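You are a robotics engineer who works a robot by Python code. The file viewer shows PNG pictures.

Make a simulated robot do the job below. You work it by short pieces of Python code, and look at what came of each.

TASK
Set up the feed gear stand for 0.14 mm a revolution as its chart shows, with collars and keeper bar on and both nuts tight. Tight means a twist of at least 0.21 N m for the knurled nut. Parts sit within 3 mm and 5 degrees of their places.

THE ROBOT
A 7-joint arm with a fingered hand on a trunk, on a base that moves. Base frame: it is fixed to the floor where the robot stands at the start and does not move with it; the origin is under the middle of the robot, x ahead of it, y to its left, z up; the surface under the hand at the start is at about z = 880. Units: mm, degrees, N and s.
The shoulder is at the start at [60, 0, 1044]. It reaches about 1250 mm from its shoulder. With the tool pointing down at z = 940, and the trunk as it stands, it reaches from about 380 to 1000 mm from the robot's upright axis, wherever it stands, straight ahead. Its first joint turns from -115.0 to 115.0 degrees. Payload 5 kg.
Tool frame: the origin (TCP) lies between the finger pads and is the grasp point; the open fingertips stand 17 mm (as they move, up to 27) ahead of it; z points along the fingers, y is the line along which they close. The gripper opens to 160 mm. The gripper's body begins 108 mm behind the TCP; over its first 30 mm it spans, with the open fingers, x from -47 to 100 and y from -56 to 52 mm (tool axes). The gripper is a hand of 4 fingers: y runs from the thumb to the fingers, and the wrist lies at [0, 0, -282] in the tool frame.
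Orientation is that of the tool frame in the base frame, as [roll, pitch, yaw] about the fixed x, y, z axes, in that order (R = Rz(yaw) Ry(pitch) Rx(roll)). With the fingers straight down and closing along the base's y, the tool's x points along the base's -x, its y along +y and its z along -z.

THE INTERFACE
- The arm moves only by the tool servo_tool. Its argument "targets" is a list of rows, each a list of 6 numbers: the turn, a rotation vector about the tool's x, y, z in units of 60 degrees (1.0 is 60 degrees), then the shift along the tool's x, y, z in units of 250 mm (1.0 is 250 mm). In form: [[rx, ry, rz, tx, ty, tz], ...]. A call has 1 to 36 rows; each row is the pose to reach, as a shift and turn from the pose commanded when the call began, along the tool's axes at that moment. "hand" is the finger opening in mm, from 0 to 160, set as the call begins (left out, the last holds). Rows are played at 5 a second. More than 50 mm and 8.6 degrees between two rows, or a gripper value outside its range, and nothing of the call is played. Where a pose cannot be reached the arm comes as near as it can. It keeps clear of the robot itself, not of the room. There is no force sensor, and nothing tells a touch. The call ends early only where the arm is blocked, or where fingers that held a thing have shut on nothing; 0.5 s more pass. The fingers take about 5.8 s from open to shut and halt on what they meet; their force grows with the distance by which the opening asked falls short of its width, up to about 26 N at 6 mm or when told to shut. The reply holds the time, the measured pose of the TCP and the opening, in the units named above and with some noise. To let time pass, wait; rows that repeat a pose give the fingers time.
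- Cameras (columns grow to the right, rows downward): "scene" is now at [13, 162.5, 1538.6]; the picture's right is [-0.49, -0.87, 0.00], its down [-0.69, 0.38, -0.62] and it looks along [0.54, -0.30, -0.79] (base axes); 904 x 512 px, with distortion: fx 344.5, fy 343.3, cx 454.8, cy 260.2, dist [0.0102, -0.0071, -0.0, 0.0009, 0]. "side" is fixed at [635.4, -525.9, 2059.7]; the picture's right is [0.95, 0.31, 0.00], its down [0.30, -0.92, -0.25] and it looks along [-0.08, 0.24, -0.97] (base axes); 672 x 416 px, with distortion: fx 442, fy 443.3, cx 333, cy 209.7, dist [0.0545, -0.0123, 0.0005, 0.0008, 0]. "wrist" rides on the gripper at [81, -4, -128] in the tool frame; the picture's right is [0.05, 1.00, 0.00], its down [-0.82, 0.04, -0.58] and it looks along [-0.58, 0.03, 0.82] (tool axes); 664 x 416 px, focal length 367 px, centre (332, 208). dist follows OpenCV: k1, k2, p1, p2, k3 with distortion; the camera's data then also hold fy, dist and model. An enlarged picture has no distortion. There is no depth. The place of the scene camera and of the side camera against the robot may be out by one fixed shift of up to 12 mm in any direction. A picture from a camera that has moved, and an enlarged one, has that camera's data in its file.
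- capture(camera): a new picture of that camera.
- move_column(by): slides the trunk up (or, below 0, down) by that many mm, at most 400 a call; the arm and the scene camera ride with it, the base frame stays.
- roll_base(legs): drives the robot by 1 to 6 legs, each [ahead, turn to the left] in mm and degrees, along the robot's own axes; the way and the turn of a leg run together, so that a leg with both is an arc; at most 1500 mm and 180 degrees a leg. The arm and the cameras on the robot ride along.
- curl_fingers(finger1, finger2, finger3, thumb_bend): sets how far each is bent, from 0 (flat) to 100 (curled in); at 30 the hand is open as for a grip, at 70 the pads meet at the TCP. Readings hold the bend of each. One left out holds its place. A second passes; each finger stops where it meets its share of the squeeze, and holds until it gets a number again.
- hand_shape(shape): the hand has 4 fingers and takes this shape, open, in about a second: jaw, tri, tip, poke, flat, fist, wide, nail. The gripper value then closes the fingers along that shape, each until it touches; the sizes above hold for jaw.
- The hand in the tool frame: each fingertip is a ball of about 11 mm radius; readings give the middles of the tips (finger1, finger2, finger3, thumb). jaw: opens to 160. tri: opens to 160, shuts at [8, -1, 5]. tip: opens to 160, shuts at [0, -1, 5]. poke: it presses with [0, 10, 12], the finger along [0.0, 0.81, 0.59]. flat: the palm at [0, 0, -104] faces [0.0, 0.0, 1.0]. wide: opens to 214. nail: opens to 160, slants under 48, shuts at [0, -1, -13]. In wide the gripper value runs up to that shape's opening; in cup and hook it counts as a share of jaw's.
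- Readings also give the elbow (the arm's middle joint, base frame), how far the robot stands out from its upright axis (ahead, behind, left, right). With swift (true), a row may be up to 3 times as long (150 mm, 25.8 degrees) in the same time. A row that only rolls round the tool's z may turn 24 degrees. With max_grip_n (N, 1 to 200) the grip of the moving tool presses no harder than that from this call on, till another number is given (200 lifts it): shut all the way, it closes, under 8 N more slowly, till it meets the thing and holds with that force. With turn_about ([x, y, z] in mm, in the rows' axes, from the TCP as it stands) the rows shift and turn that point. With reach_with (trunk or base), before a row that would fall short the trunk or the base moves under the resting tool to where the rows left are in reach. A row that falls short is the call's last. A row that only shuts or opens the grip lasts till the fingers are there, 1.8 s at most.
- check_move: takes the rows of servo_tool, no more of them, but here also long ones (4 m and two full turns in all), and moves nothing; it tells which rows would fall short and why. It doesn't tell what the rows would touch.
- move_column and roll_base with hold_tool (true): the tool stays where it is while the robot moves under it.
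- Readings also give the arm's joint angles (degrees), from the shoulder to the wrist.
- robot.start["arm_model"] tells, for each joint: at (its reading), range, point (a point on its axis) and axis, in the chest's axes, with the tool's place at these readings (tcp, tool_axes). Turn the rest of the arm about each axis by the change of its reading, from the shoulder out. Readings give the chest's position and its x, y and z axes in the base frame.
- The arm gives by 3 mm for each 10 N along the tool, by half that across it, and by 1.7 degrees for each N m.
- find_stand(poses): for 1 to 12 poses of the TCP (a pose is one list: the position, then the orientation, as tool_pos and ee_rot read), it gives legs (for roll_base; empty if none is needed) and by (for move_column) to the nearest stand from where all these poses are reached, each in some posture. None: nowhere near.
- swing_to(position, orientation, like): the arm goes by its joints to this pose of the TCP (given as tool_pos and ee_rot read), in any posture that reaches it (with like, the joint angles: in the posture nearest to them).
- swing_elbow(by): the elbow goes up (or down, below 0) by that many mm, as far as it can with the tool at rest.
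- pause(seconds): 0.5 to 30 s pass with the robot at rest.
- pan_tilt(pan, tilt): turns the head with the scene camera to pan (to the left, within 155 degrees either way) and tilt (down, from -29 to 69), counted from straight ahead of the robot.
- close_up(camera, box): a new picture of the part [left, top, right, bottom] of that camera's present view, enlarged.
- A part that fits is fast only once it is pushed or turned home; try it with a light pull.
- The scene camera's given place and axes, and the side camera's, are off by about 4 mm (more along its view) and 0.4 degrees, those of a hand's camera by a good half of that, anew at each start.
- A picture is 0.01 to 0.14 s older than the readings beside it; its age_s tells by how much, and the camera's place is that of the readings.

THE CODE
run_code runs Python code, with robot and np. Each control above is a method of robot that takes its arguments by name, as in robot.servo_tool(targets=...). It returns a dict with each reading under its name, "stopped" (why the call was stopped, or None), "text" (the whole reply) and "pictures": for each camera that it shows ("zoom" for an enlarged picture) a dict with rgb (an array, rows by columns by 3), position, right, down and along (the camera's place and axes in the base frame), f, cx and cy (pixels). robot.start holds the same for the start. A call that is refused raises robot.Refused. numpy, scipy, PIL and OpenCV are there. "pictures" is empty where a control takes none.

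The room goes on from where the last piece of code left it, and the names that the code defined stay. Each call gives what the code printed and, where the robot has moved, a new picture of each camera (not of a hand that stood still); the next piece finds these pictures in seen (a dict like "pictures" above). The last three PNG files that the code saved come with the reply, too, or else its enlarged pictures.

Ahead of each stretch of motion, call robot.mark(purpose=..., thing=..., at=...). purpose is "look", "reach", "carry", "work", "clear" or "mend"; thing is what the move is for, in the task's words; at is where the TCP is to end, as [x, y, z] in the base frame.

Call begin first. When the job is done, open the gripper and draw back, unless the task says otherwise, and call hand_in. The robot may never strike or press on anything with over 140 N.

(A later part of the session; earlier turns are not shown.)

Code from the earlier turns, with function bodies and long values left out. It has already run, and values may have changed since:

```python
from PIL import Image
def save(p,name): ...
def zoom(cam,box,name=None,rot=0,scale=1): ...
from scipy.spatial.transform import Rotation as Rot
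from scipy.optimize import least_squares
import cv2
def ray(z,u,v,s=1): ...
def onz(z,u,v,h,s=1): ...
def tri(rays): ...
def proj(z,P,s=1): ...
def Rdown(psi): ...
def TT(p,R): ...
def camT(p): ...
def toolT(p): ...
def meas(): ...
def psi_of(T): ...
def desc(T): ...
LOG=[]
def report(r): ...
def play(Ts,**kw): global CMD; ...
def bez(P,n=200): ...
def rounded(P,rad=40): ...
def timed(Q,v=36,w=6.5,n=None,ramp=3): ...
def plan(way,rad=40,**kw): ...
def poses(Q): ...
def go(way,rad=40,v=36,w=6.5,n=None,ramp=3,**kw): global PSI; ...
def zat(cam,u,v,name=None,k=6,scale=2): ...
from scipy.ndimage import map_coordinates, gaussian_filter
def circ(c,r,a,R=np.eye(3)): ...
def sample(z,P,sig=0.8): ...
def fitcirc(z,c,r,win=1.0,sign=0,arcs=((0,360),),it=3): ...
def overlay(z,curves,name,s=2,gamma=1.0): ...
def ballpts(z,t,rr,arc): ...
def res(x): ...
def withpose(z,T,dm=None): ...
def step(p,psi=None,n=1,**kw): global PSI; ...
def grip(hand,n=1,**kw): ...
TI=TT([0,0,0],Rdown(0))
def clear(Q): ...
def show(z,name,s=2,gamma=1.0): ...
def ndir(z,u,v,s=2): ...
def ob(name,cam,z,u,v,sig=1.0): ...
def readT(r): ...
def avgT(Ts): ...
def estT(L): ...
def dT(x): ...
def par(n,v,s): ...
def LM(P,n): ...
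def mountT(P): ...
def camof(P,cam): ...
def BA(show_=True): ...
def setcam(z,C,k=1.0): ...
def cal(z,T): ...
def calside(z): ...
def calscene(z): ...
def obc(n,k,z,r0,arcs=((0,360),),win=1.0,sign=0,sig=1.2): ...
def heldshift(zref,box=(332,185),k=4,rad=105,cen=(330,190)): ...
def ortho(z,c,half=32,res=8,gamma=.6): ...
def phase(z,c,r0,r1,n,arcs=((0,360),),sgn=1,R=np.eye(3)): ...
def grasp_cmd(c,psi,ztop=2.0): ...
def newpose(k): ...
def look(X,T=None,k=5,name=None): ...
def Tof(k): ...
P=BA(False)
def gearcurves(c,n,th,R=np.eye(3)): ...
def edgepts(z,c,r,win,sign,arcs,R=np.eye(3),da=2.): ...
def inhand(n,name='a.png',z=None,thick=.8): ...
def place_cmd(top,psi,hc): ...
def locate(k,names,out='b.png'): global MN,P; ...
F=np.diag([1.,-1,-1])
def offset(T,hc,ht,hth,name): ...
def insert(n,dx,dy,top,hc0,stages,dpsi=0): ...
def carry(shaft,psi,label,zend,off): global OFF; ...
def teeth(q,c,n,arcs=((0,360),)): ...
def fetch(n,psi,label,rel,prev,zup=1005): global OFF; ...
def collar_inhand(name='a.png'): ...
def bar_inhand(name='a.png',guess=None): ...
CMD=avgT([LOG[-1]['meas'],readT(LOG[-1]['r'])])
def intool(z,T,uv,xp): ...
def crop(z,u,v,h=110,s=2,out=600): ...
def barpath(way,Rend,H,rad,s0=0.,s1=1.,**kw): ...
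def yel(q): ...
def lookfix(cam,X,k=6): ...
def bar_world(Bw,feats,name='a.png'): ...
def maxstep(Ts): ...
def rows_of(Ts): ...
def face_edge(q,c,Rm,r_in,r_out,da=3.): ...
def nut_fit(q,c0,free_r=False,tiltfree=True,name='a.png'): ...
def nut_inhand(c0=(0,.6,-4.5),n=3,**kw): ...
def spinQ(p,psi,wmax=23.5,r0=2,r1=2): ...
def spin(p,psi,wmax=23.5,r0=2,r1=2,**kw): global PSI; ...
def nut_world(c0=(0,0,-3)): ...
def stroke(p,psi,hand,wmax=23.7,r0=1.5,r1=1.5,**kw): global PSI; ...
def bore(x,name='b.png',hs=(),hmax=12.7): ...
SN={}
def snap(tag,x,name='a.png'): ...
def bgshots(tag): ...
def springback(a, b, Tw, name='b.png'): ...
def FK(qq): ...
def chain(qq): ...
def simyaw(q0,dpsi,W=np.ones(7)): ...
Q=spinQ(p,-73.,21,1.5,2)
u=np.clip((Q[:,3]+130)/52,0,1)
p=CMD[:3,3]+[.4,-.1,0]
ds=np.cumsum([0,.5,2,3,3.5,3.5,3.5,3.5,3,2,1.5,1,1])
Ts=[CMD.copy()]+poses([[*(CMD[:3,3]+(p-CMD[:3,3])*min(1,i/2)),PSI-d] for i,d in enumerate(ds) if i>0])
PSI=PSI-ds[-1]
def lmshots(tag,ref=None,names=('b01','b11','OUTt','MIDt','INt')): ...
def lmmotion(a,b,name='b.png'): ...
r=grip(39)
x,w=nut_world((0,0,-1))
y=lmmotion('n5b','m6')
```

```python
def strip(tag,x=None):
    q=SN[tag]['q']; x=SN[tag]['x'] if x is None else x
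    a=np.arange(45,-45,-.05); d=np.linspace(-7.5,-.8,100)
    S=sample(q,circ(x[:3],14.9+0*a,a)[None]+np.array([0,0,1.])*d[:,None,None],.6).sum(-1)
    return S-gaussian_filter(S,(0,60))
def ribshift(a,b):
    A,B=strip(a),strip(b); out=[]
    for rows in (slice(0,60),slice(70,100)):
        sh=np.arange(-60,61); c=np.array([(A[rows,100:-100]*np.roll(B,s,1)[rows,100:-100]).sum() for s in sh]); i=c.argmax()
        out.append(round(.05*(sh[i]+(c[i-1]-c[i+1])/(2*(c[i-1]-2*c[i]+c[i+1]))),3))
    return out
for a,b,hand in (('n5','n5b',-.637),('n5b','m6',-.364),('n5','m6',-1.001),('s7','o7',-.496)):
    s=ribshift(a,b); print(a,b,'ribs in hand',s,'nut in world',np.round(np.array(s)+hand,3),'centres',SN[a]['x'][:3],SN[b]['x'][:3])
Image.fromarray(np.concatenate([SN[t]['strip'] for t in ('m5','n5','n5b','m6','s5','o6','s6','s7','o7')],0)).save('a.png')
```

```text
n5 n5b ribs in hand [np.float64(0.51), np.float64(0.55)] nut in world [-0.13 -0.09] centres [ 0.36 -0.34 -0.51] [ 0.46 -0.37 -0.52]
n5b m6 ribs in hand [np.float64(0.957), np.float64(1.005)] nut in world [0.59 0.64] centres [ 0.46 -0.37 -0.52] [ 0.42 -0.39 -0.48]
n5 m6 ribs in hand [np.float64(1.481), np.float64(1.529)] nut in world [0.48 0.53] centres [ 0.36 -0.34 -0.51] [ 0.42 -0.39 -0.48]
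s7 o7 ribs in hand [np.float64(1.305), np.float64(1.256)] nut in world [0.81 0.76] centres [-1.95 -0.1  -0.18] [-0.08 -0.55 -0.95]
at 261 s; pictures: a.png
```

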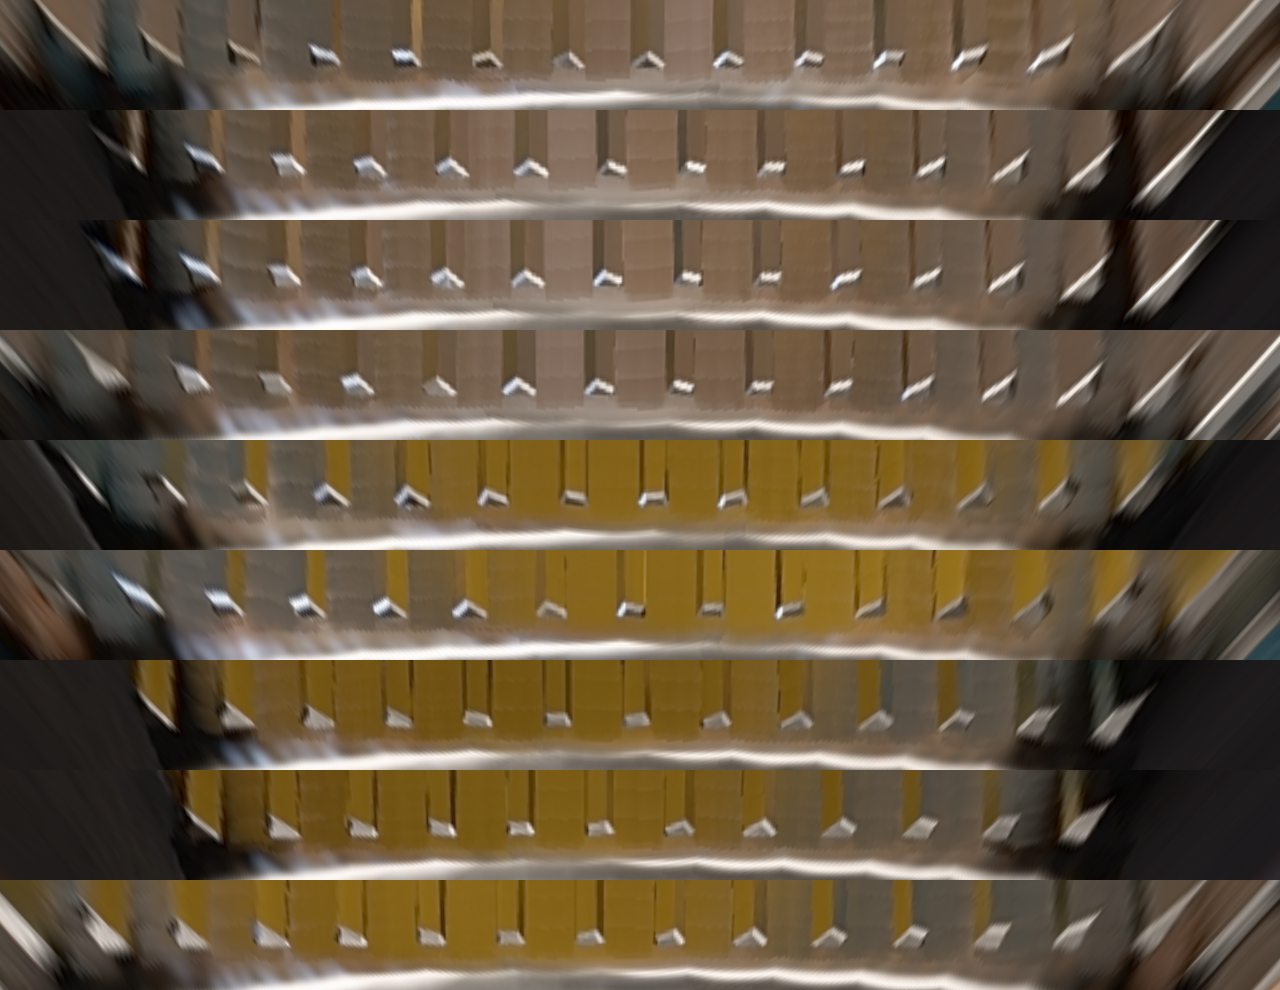

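```python
robot.mark(purpose='reach',thing='second knurled nut',at=[float(CMD[0,3]),float(CMD[1,3]+10.5),964.3])
r=robot.hand_shape(shape='tri'); report(r)
```

```text
t 261.5 stopped None gap 159.9 tips [[30.0, 92.8, 6.6], [-0.1, 88.8, 7.3], [-30.1, 124.1, -15.4], [-0.3, -91.0, 5.0]] bend [29.0, 31.0, 2.0, 31.0]
 read [471.5, -348.3, 962.2] [180.0, 0.0, -100.8] q [-20.3, 62.9, -97.0, 117.1, 62.7, 83.6, 93.9] chest [0.3, -0.1, 1044.3]
 cmd  p=[ 471.7 -348.5  963.2] psi=-101.00 zaxis_deg=[0. 0.]
 meas p=[ 472.71 -347.55  962.76] psi=-100.77 zaxis_deg=[-0.09  0.06]  d [ 1.01  0.95 -0.44]
at 262 s; pictures: scene, wrist, side
```

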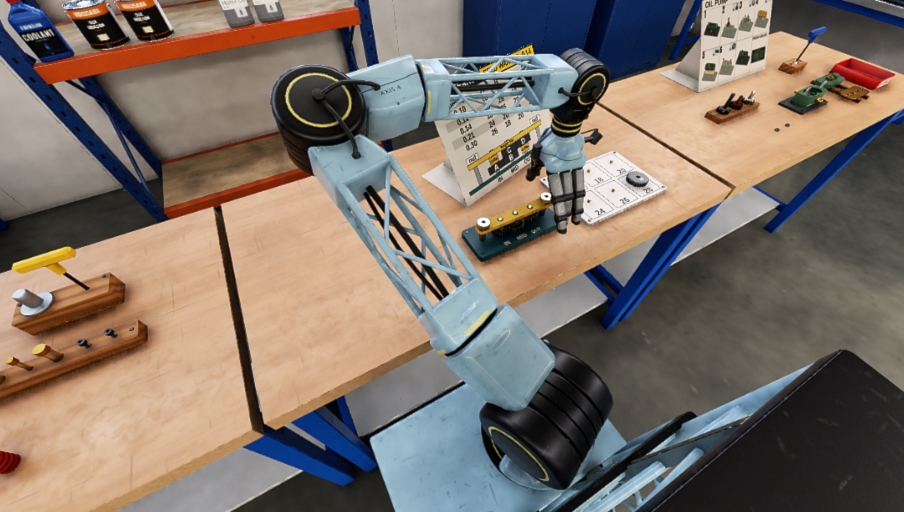

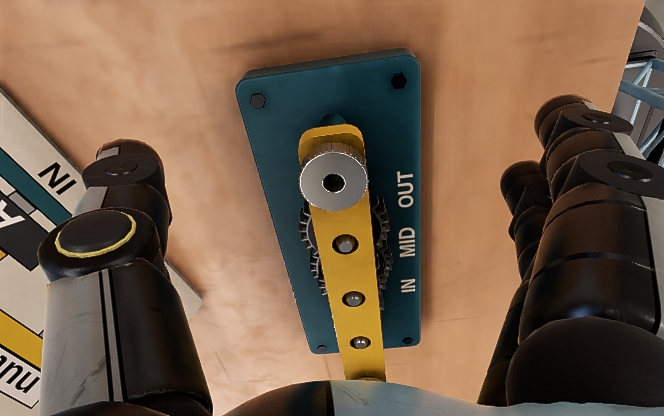

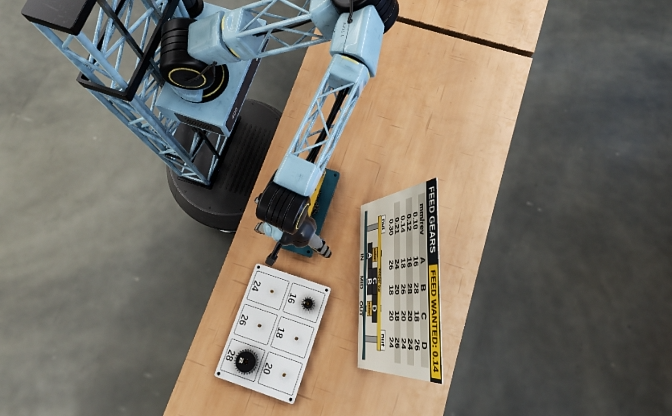

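```python
def about(ax,c,zz,psi):
    return [ax[0]-c*np.cos(np.radians(psi)),ax[1]-c*np.sin(np.radians(psi)),zz,psi]
AX2=CMD[:2,3]+Rot.from_euler('z',PSI,degrees=True).apply([.1,-.39,0])[:2]; print(AX2)
e=about(AX2,12.3,964.6,-72.)
robot.mark(purpose='reach',thing='second knurled nut',at=[float(v) for v in e[:3]])
r=go([e],n=20,hand=31)
def nut_inhand(c0=(0,.6,-4.5),n=3,**kw):
    out=[]
    for i in range(n):
        q=cal(look([c0[0],0,-4.8],TI,k=4),TI); x,rad,e=nut_fit(q,np.array(c0,float),**kw); out.append(np.r_[x,rad,e])
    out=np.array(out); print('nut in hand',out.mean(0).round(3),'sd',out.std(0).round(3)); return out.mean(0)[:5],q
x,w=nut_world((12.5,0,-2)); snap('t0',x,'c.png')
```

```text
[ 471.3  -348.52]
t 266.0 stopped None gap 29.4 tips [[29.5, 26.2, 6.6], [-0.2, 25.4, 6.8], [-30.3, 116.9, -7.4], [-0.2, -29.9, 5.0]] bend [62.0, 62.0, 8.0, 63.0]
 read [466.7, -336.4, 965.0] [-180.0, 0.0, -72.1] q [-22.5, 57.8, -94.8, 118.5, 59.2, 78.9, 67.8] chest [0.3, -0.1, 1044.6]
 cmd  p=[ 467.5  -336.83  964.6 ] psi=-72.00 zaxis_deg=[0. 0.]
 meas p=[ 468.21 -335.94  965.  ] psi=-72.16 zaxis_deg=[0.02 0.08]  d [0.72 0.89 0.4 ]
nut in hand [12.79 -0.01 -2.5   0.59  0.79 14.22  4.96  0.04] sd [0.   0.   0.   0.01 0.03 0.   0.   0.  ]
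nut top [ 471.37 -348.35  962.49]
at 266 s; pictures: scene, wrist, side, a.png, c.png
```

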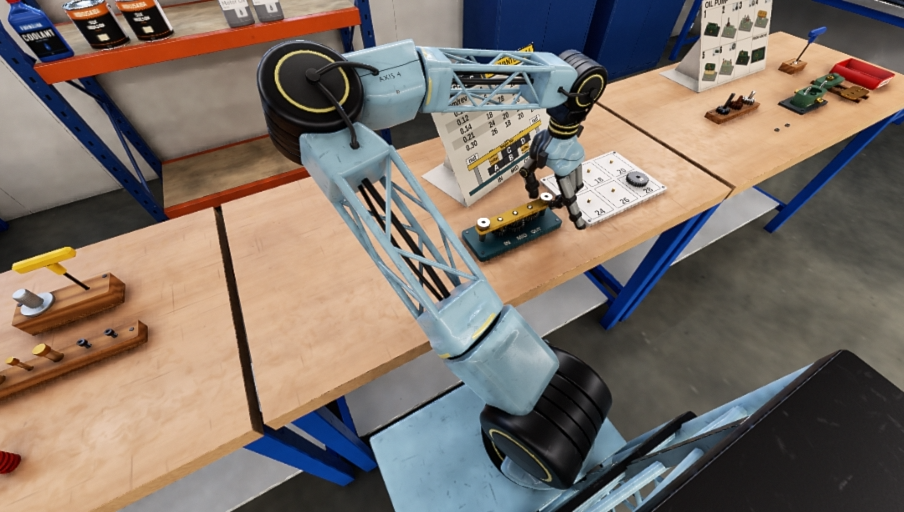

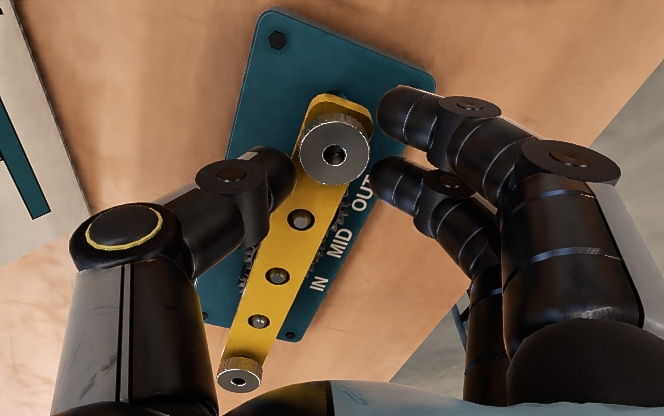

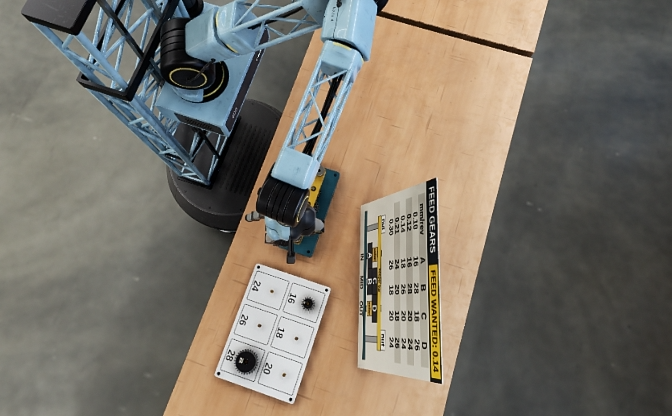

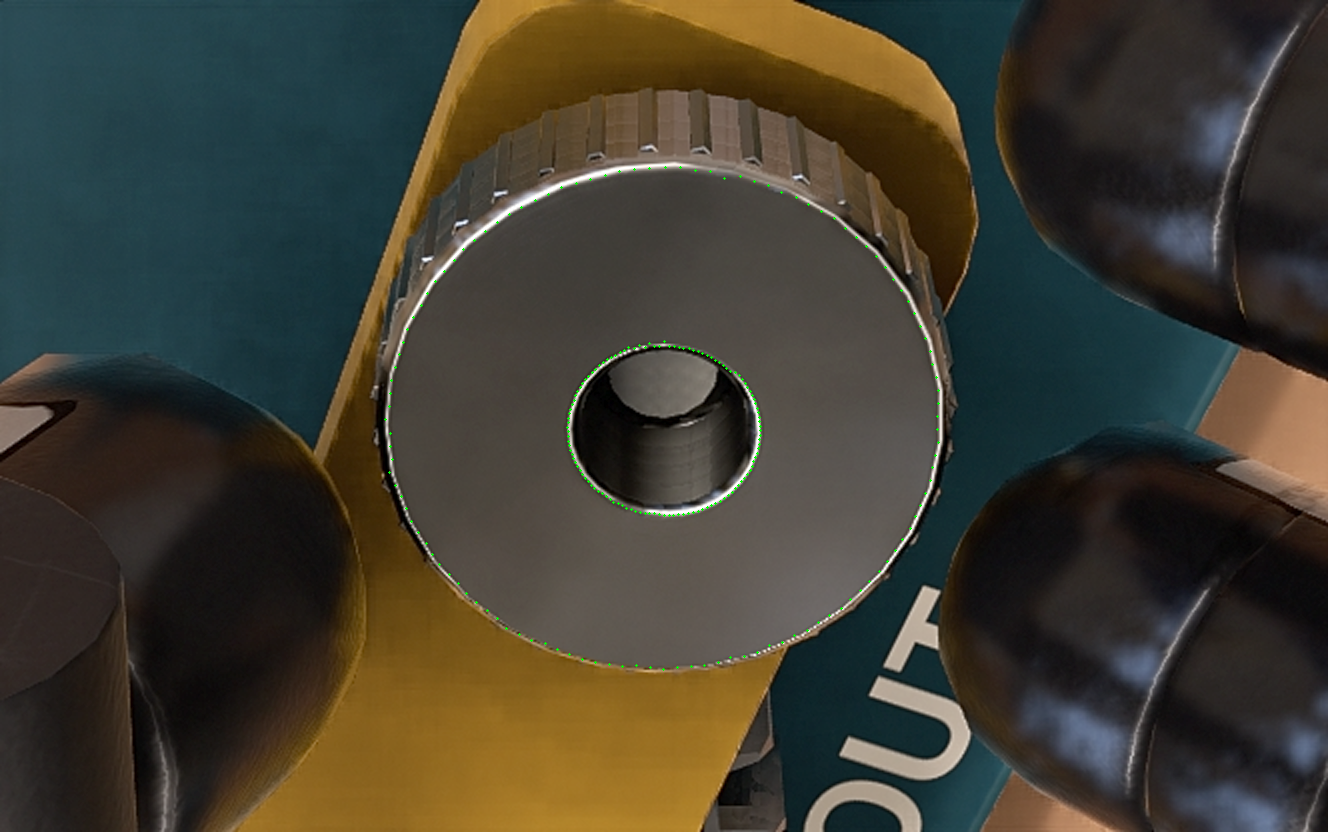

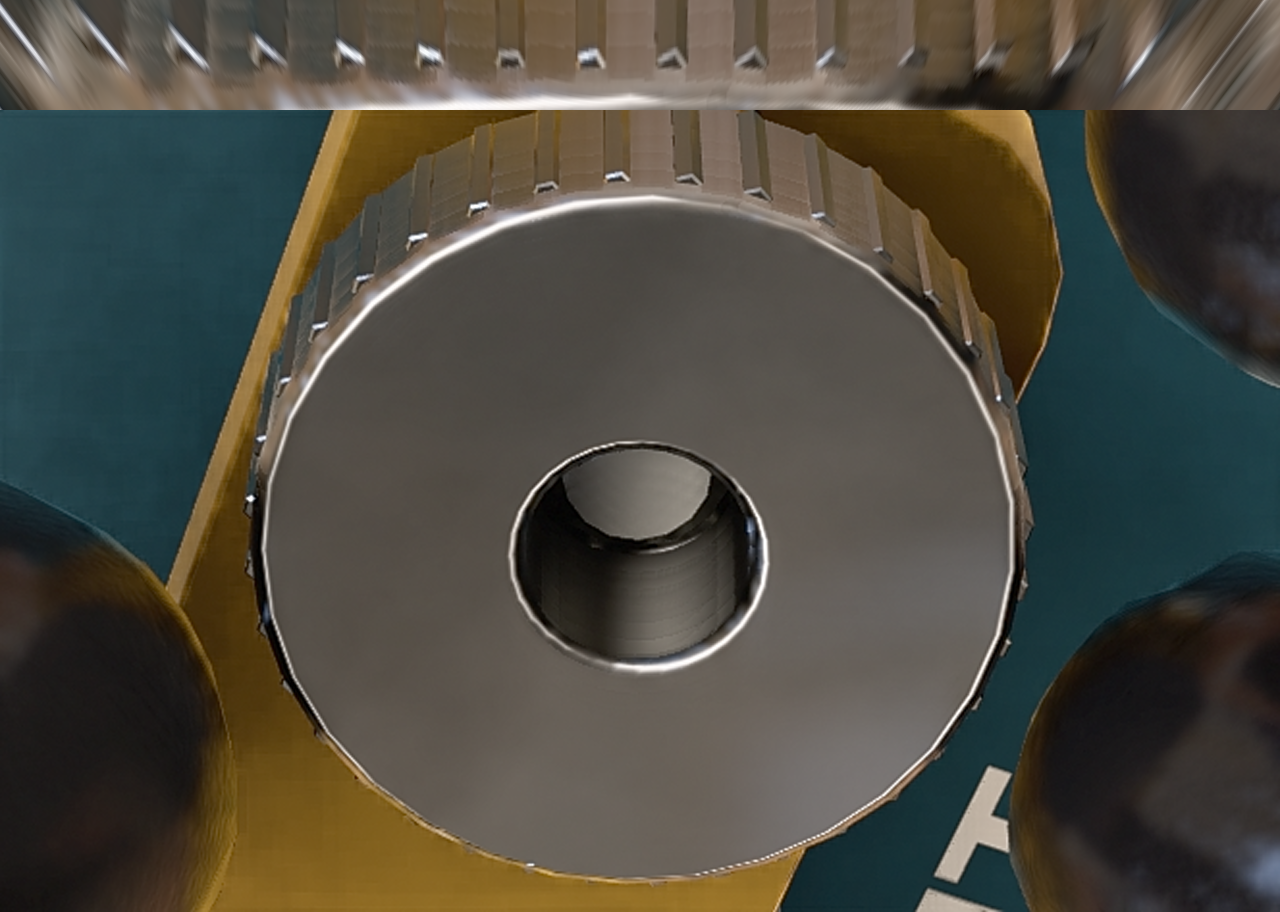

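```python
e=about(AX2,12.3,964.2,-98.)
robot.mark(purpose='work',thing='second knurled nut',at=[float(v) for v in e[:3]])
r=grip(0)
x,w=nut_world((12.5,0,-2.5)); snap('t1',x,'c.png')
```

```text
t 267.7 stopped None gap 16.2 tips [[30.4, 16.8, 6.5], [0.7, 18.4, 5.2], [-29.4, 109.4, -1.9], [-0.2, -21.7, 3.5]] bend [67.0, 66.0, 14.0, 65.0]
 read [466.7, -337.3, 965.2] [179.8, -0.1, -72.1] q [-22.6, 57.9, -94.8, 118.6, 59.2, 78.8, 67.9] chest [0.4, -0.1, 1044.6]
 cmd  p=[ 467.5  -336.83  964.6 ] psi=-72.00 zaxis_deg=[0. 0.]
 meas p=[ 468.23 -336.19  964.22] psi=-72.21 zaxis_deg=[-0.19 -0.13]  d [ 0.73  0.64 -0.38]
nut in hand [12.92 -0.07 -2.03  0.57  0.59 14.22  4.96  0.04] sd [0.01 0.   0.01 0.03 0.04 0.   0.   0.  ]
nut top [ 471.35 -349.07  962.7 ]
at 268 s; pictures: scene, wrist, side, a.png, c.png
```

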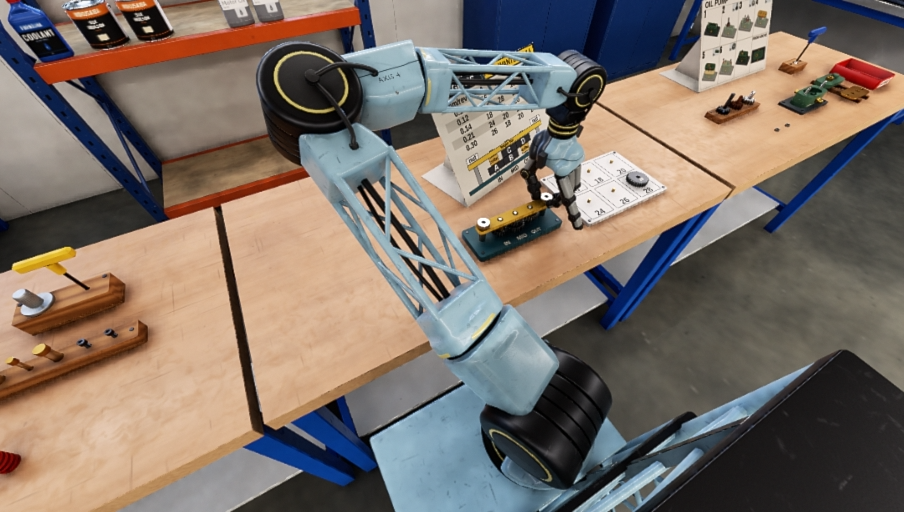

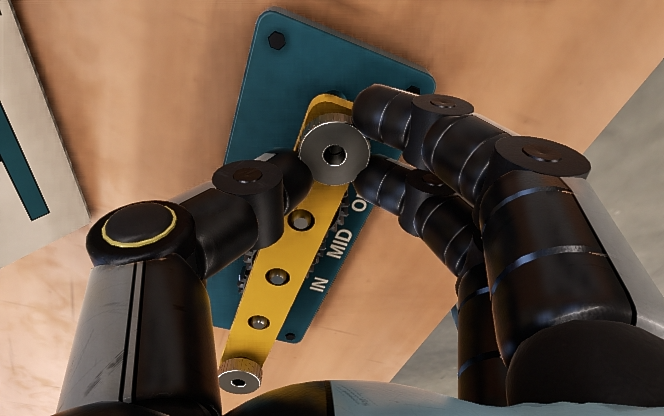

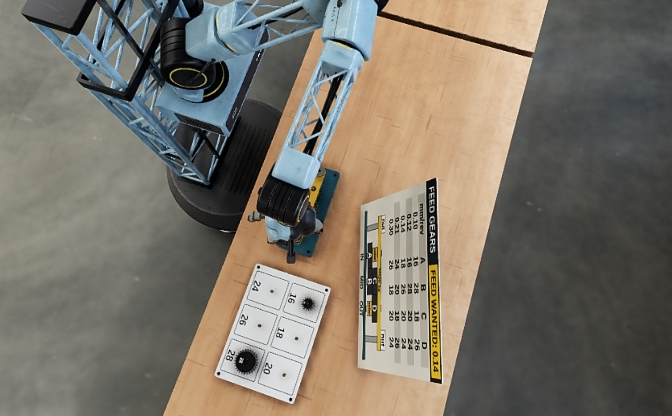

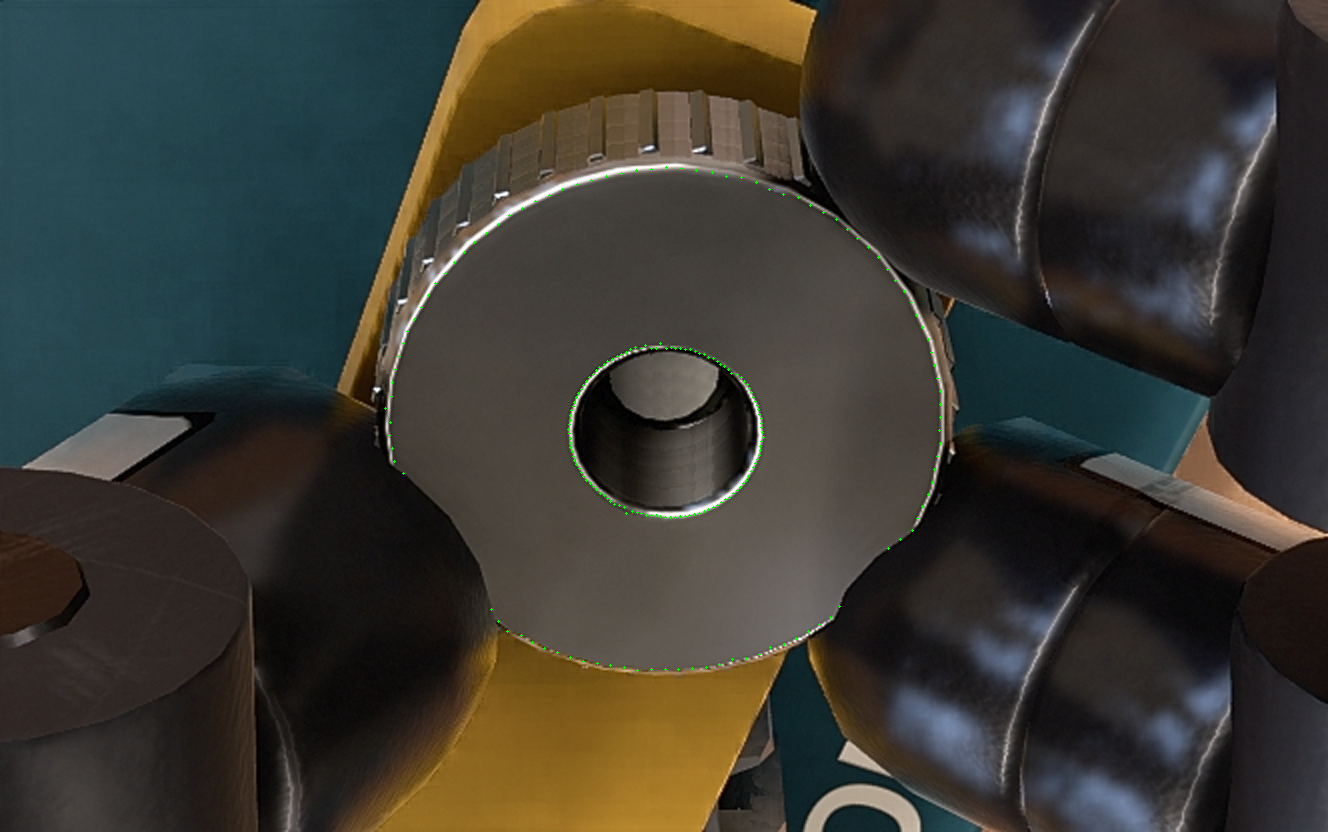

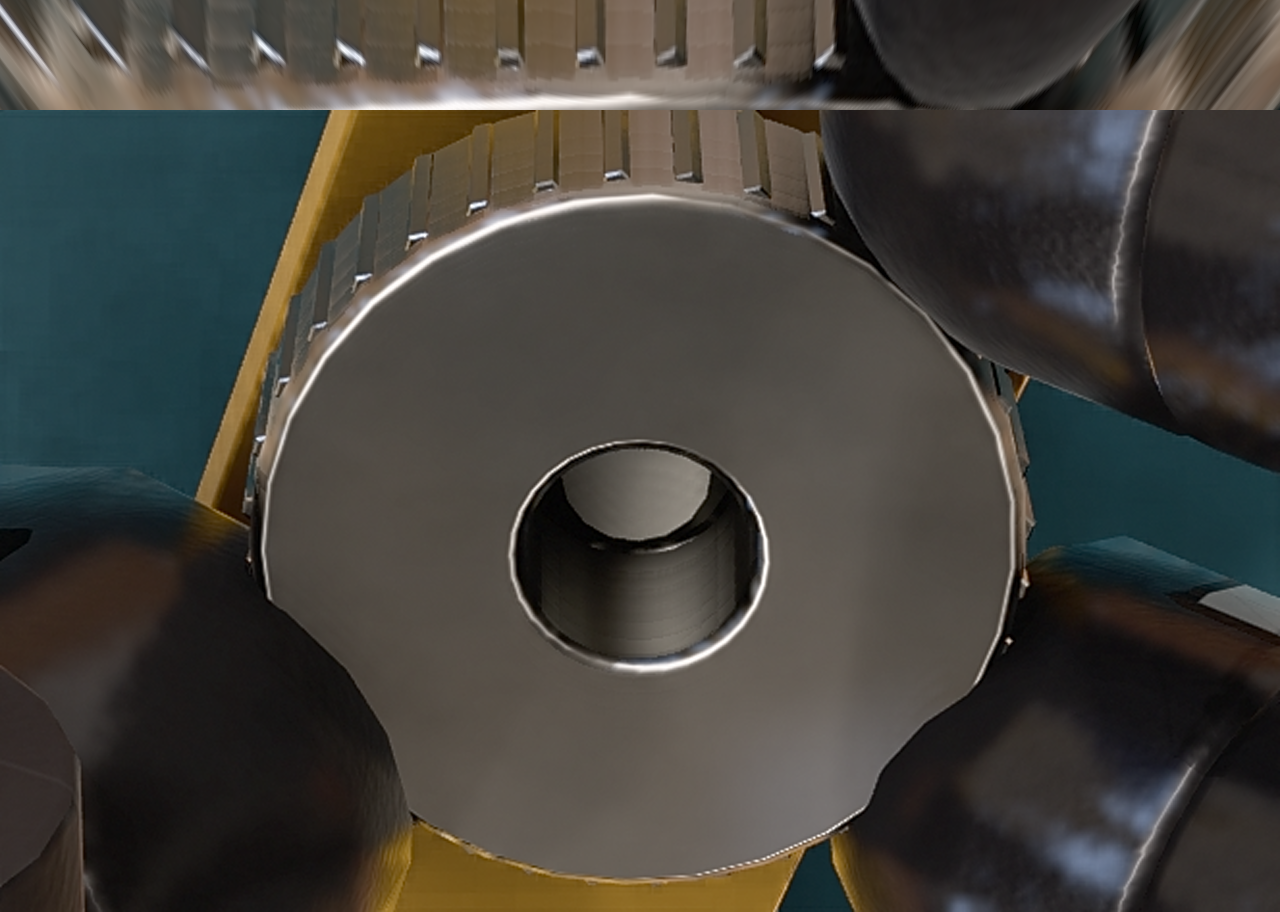

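```python
ax=CMD[:2,3]+12.3*np.array([np.cos(np.radians(PSI)),np.sin(np.radians(PSI))])
ds=np.cumsum([1,2.5,3.5,3.5,3.5,3.5,3.5,3,2,1,.6,.3,.1])
Q=np.array([about(ax,12.3,964.6-.4*min(1,d/8),PSI-d) for d in ds])
r=play(poses(Q)); PSI=float(Q[-1,3])
x,w=nut_world((12.5,0,-2)); snap('t2',x,'c.png'); lmshots('t2')
```

```text
t 270.5 stopped None gap 16.2 tips [[30.3, 12.7, 4.8], [-0.2, 22.3, 7.1], [-29.4, 93.7, 4.9], [-0.2, -21.7, 3.5]] bend [70.0, 64.0, 27.0, 65.0]
 read [474.6, -340.6, 963.3] [-179.9, -0.6, -98.9] q [-21.9, 62.8, -97.4, 117.9, 62.7, 82.8, 92.7] chest [0.7, -1.7, 1044.8]
 cmd  p=[ 473.43 -336.41  964.2 ] psi=-100.00 zaxis_deg=[0. 0.]
 meas p=[ 474.59 -341.46  962.25] psi=-98.83 zaxis_deg=[-0.09 -0.67]  d [ 1.16 -5.05 -1.95]
nut in hand [ 13.37  -1.49   3.89 -23.98   8.91  14.22   2.07   0.17] sd [0.15 0.02 0.29 0.31 1.63 0.   0.   0.01]
nut top [ 471.07 -353.97  966.82]
at 271 s; pictures: scene, wrist, side, a.png, c.png
```

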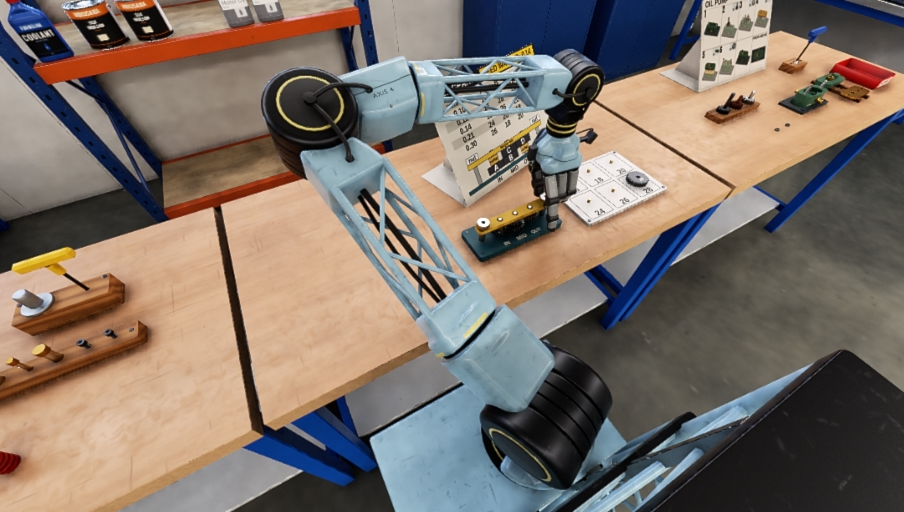

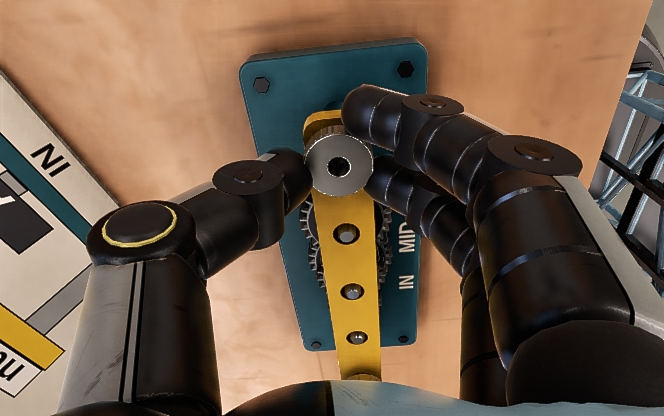

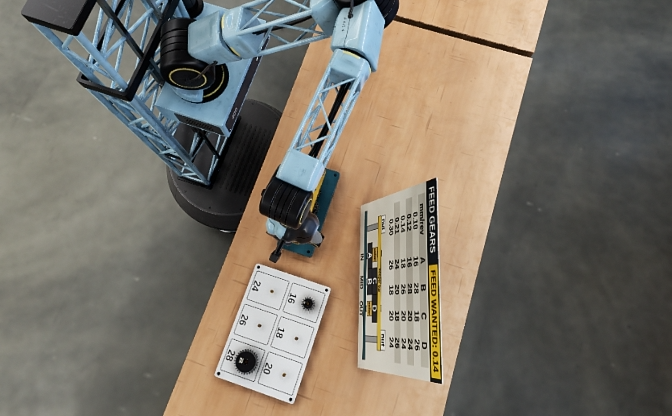

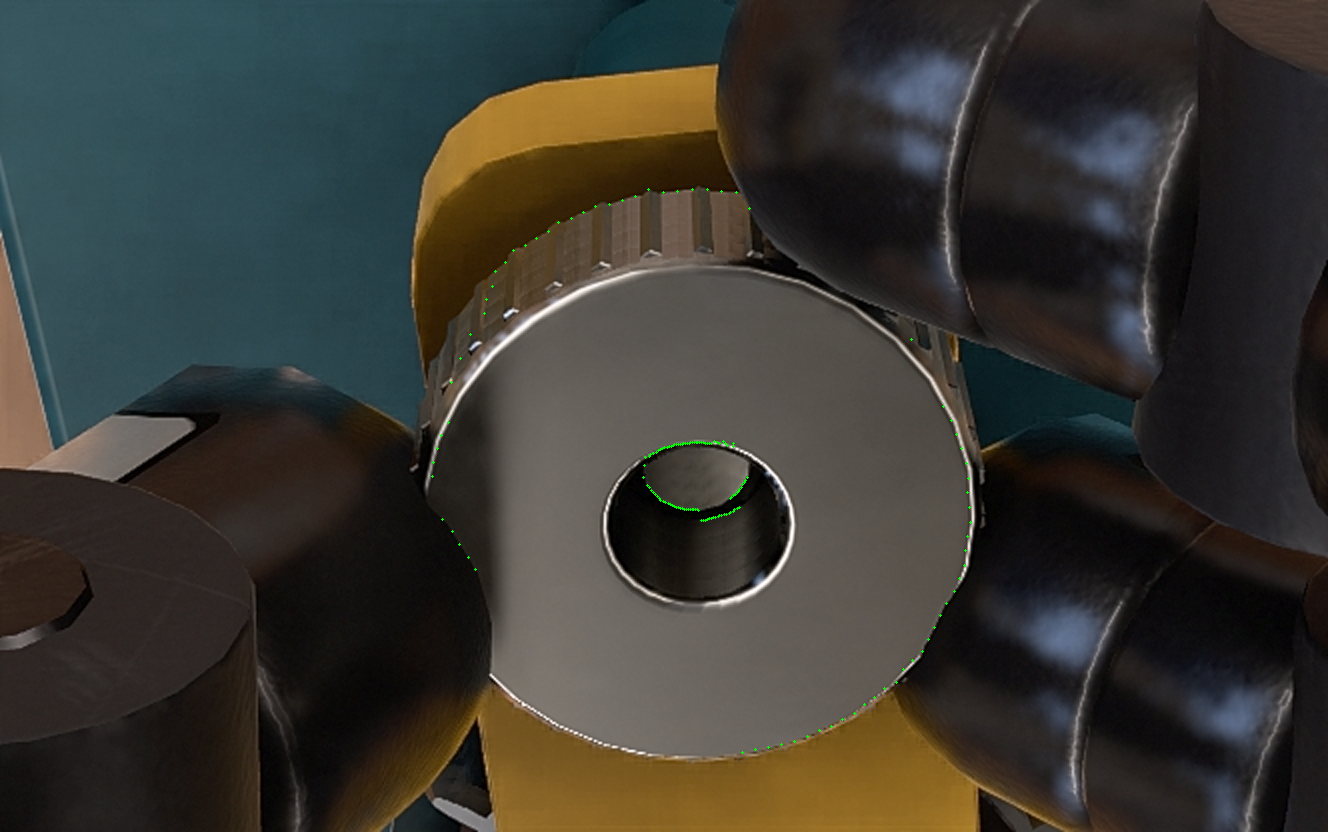

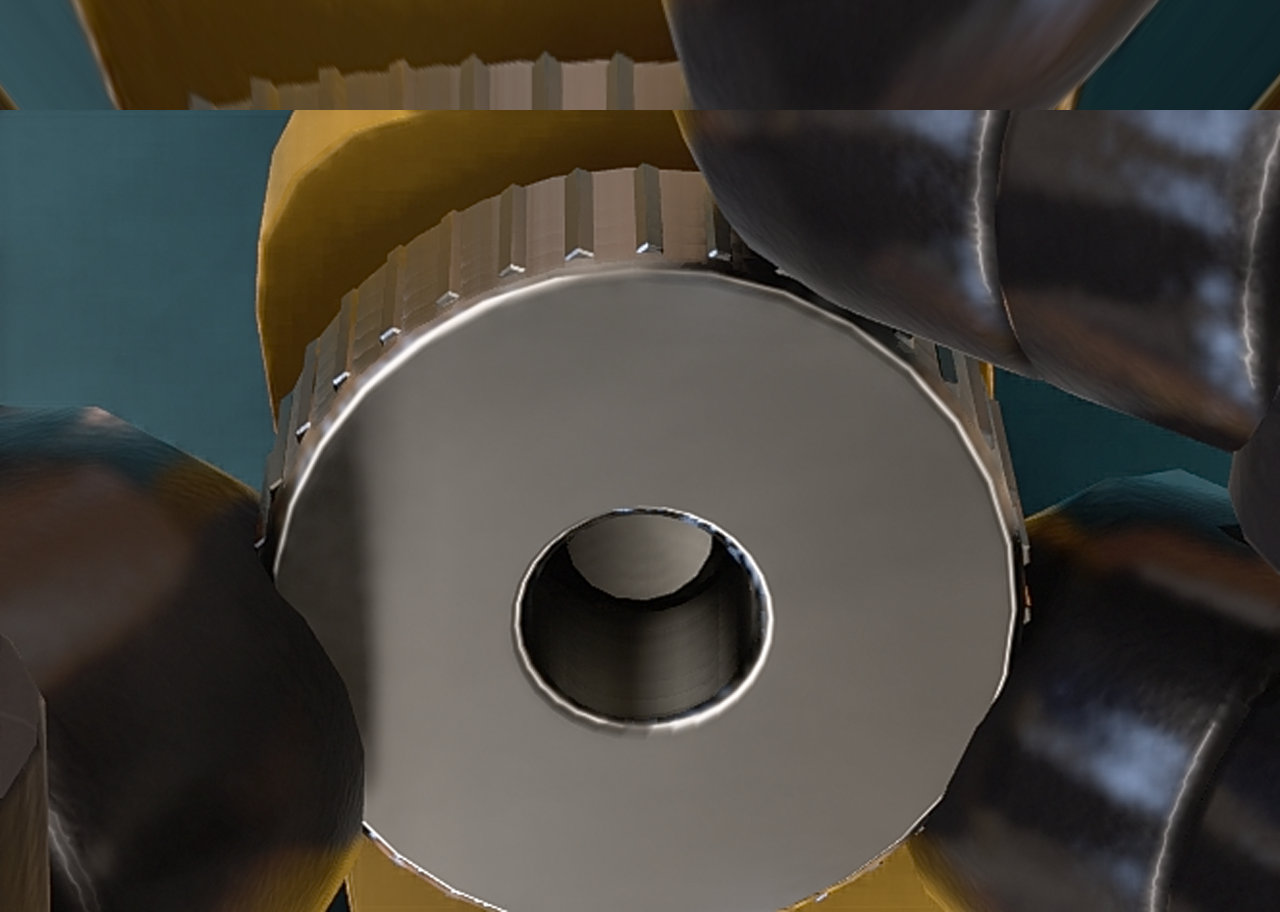

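```python
x,w=nut_world((8,-1.8,-1)); snap('t2',x,'c.png')
print([t[0].round(1) for t in SN['t2']['lm']])
Image.fromarray(np.concatenate([SN[t]['strip'] for t in ('m5','n5b','m6','t0','t1','t2')],0)).save('b.png')
```

```text
nut in hand [ 8.15 -2.07 -0.97 -0.06  1.1  14.22  4.97  0.04] sd [0.02 0.   0.04 0.03 0.03 0.   0.   0.  ]
nut top [ 471.3  -348.78  961.9 ]
Traceback (most recent call last):
  File "code107", line 2, in <module>
    print([t[0].round(1) for t in SN['t2']['lm']])
                                  ~~~~~~~~^^^^^^
KeyError: 'lm'
at 271 s; pictures: a.png, c.png
```

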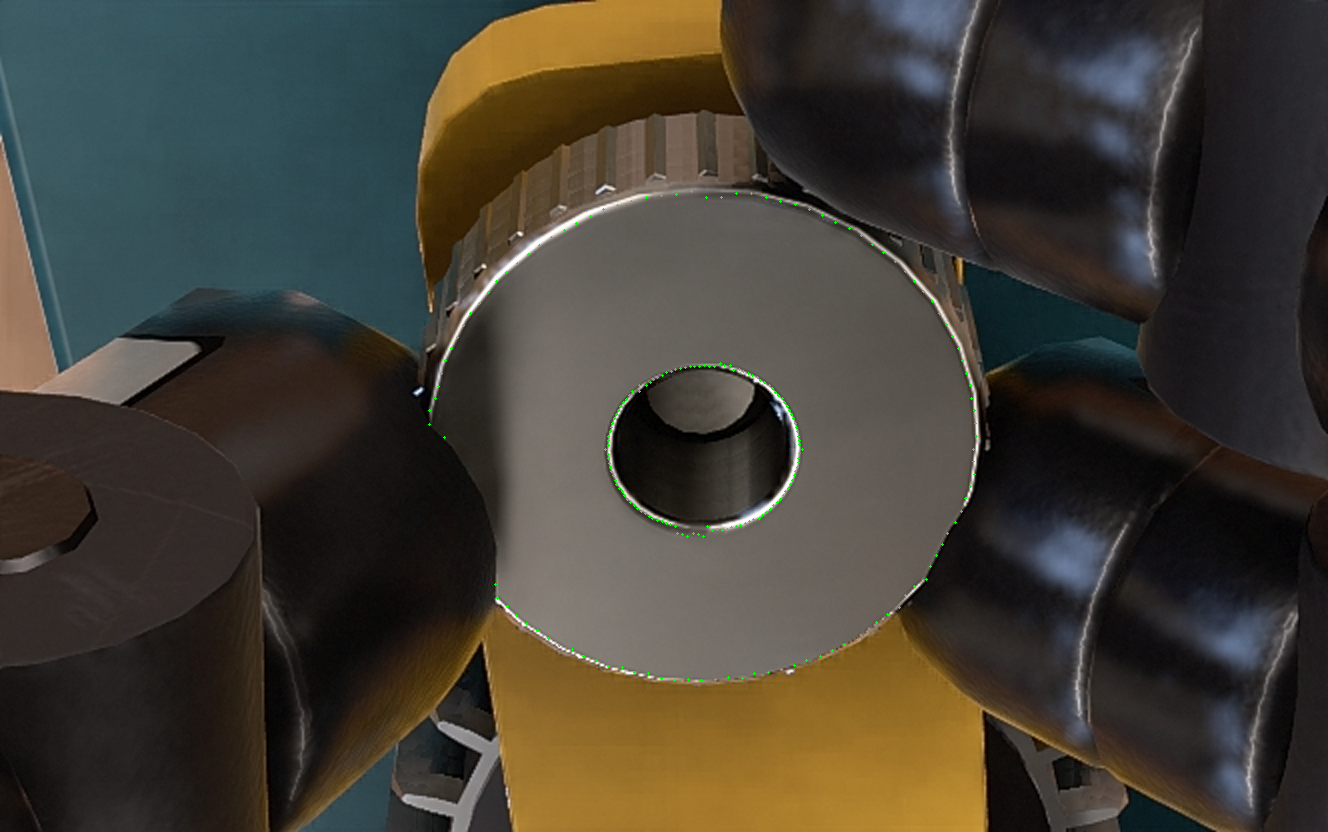

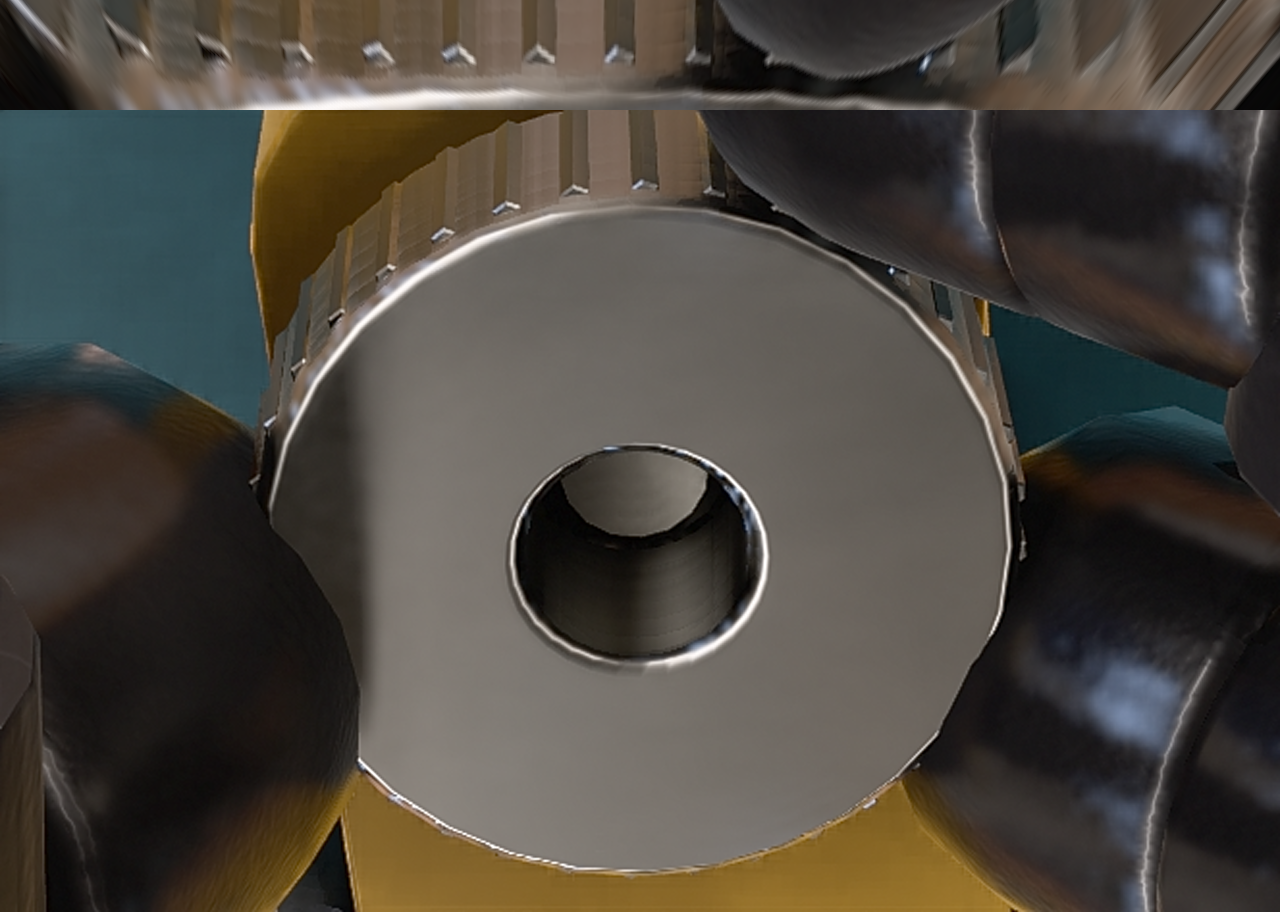

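```python
lmshots('t2')
show(lookfix('scene',[468,-348,955],k=14),'a.png',gamma=.55)
show(lookfix('side',[468,-348,955],k=14),'b.png',gamma=.55)
Image.fromarray(np.concatenate([SN[t]['strip'] for t in ('m5','n5b','m6','t0','t1','t2')],0)).save('c.png')
print(LOG[-1]['r']['text'])
```

```text
time: 270.5
tool_pos: [474.6, -340.6, 963.3]
ee_rot: [-179.9, -0.6, -98.9]
finger_gap: 16.2
shape: tri
bend: [70.0, 64.0, 27.0, 65.0]
fingertips: [[30.3, 12.7, 4.8], [-0.2, 22.3, 7.1], [-29.4, 93.7, 4.9], [-0.2, -21.7, 3.5]]
joint angles: [-21.9, 62.8, -97.4, 117.9, 62.7, 82.8, 92.7]
elbow: [489.2, 123.2, 1279.4]
joints allow a turn about the tool's z of: [90.0, -310.0]
trunk travel left (down, up): [-399.0, 591.0]
robot x, y, heading: [-3.2, 1.3, 0.0]
stands out: [579.0, 310.0, 350.0, 447.0]
chest position: [0.7, -1.7, 1044.8]
chest axes: [[1.0, -0.0001, -0.0004], [0.0001, 1.0, 0.001], [0.0004, -0.001, 1.0]]
head pan, tilt: [-29.2, 51.8]
at 271 s; pictures: a.png, b.png, c.png
```

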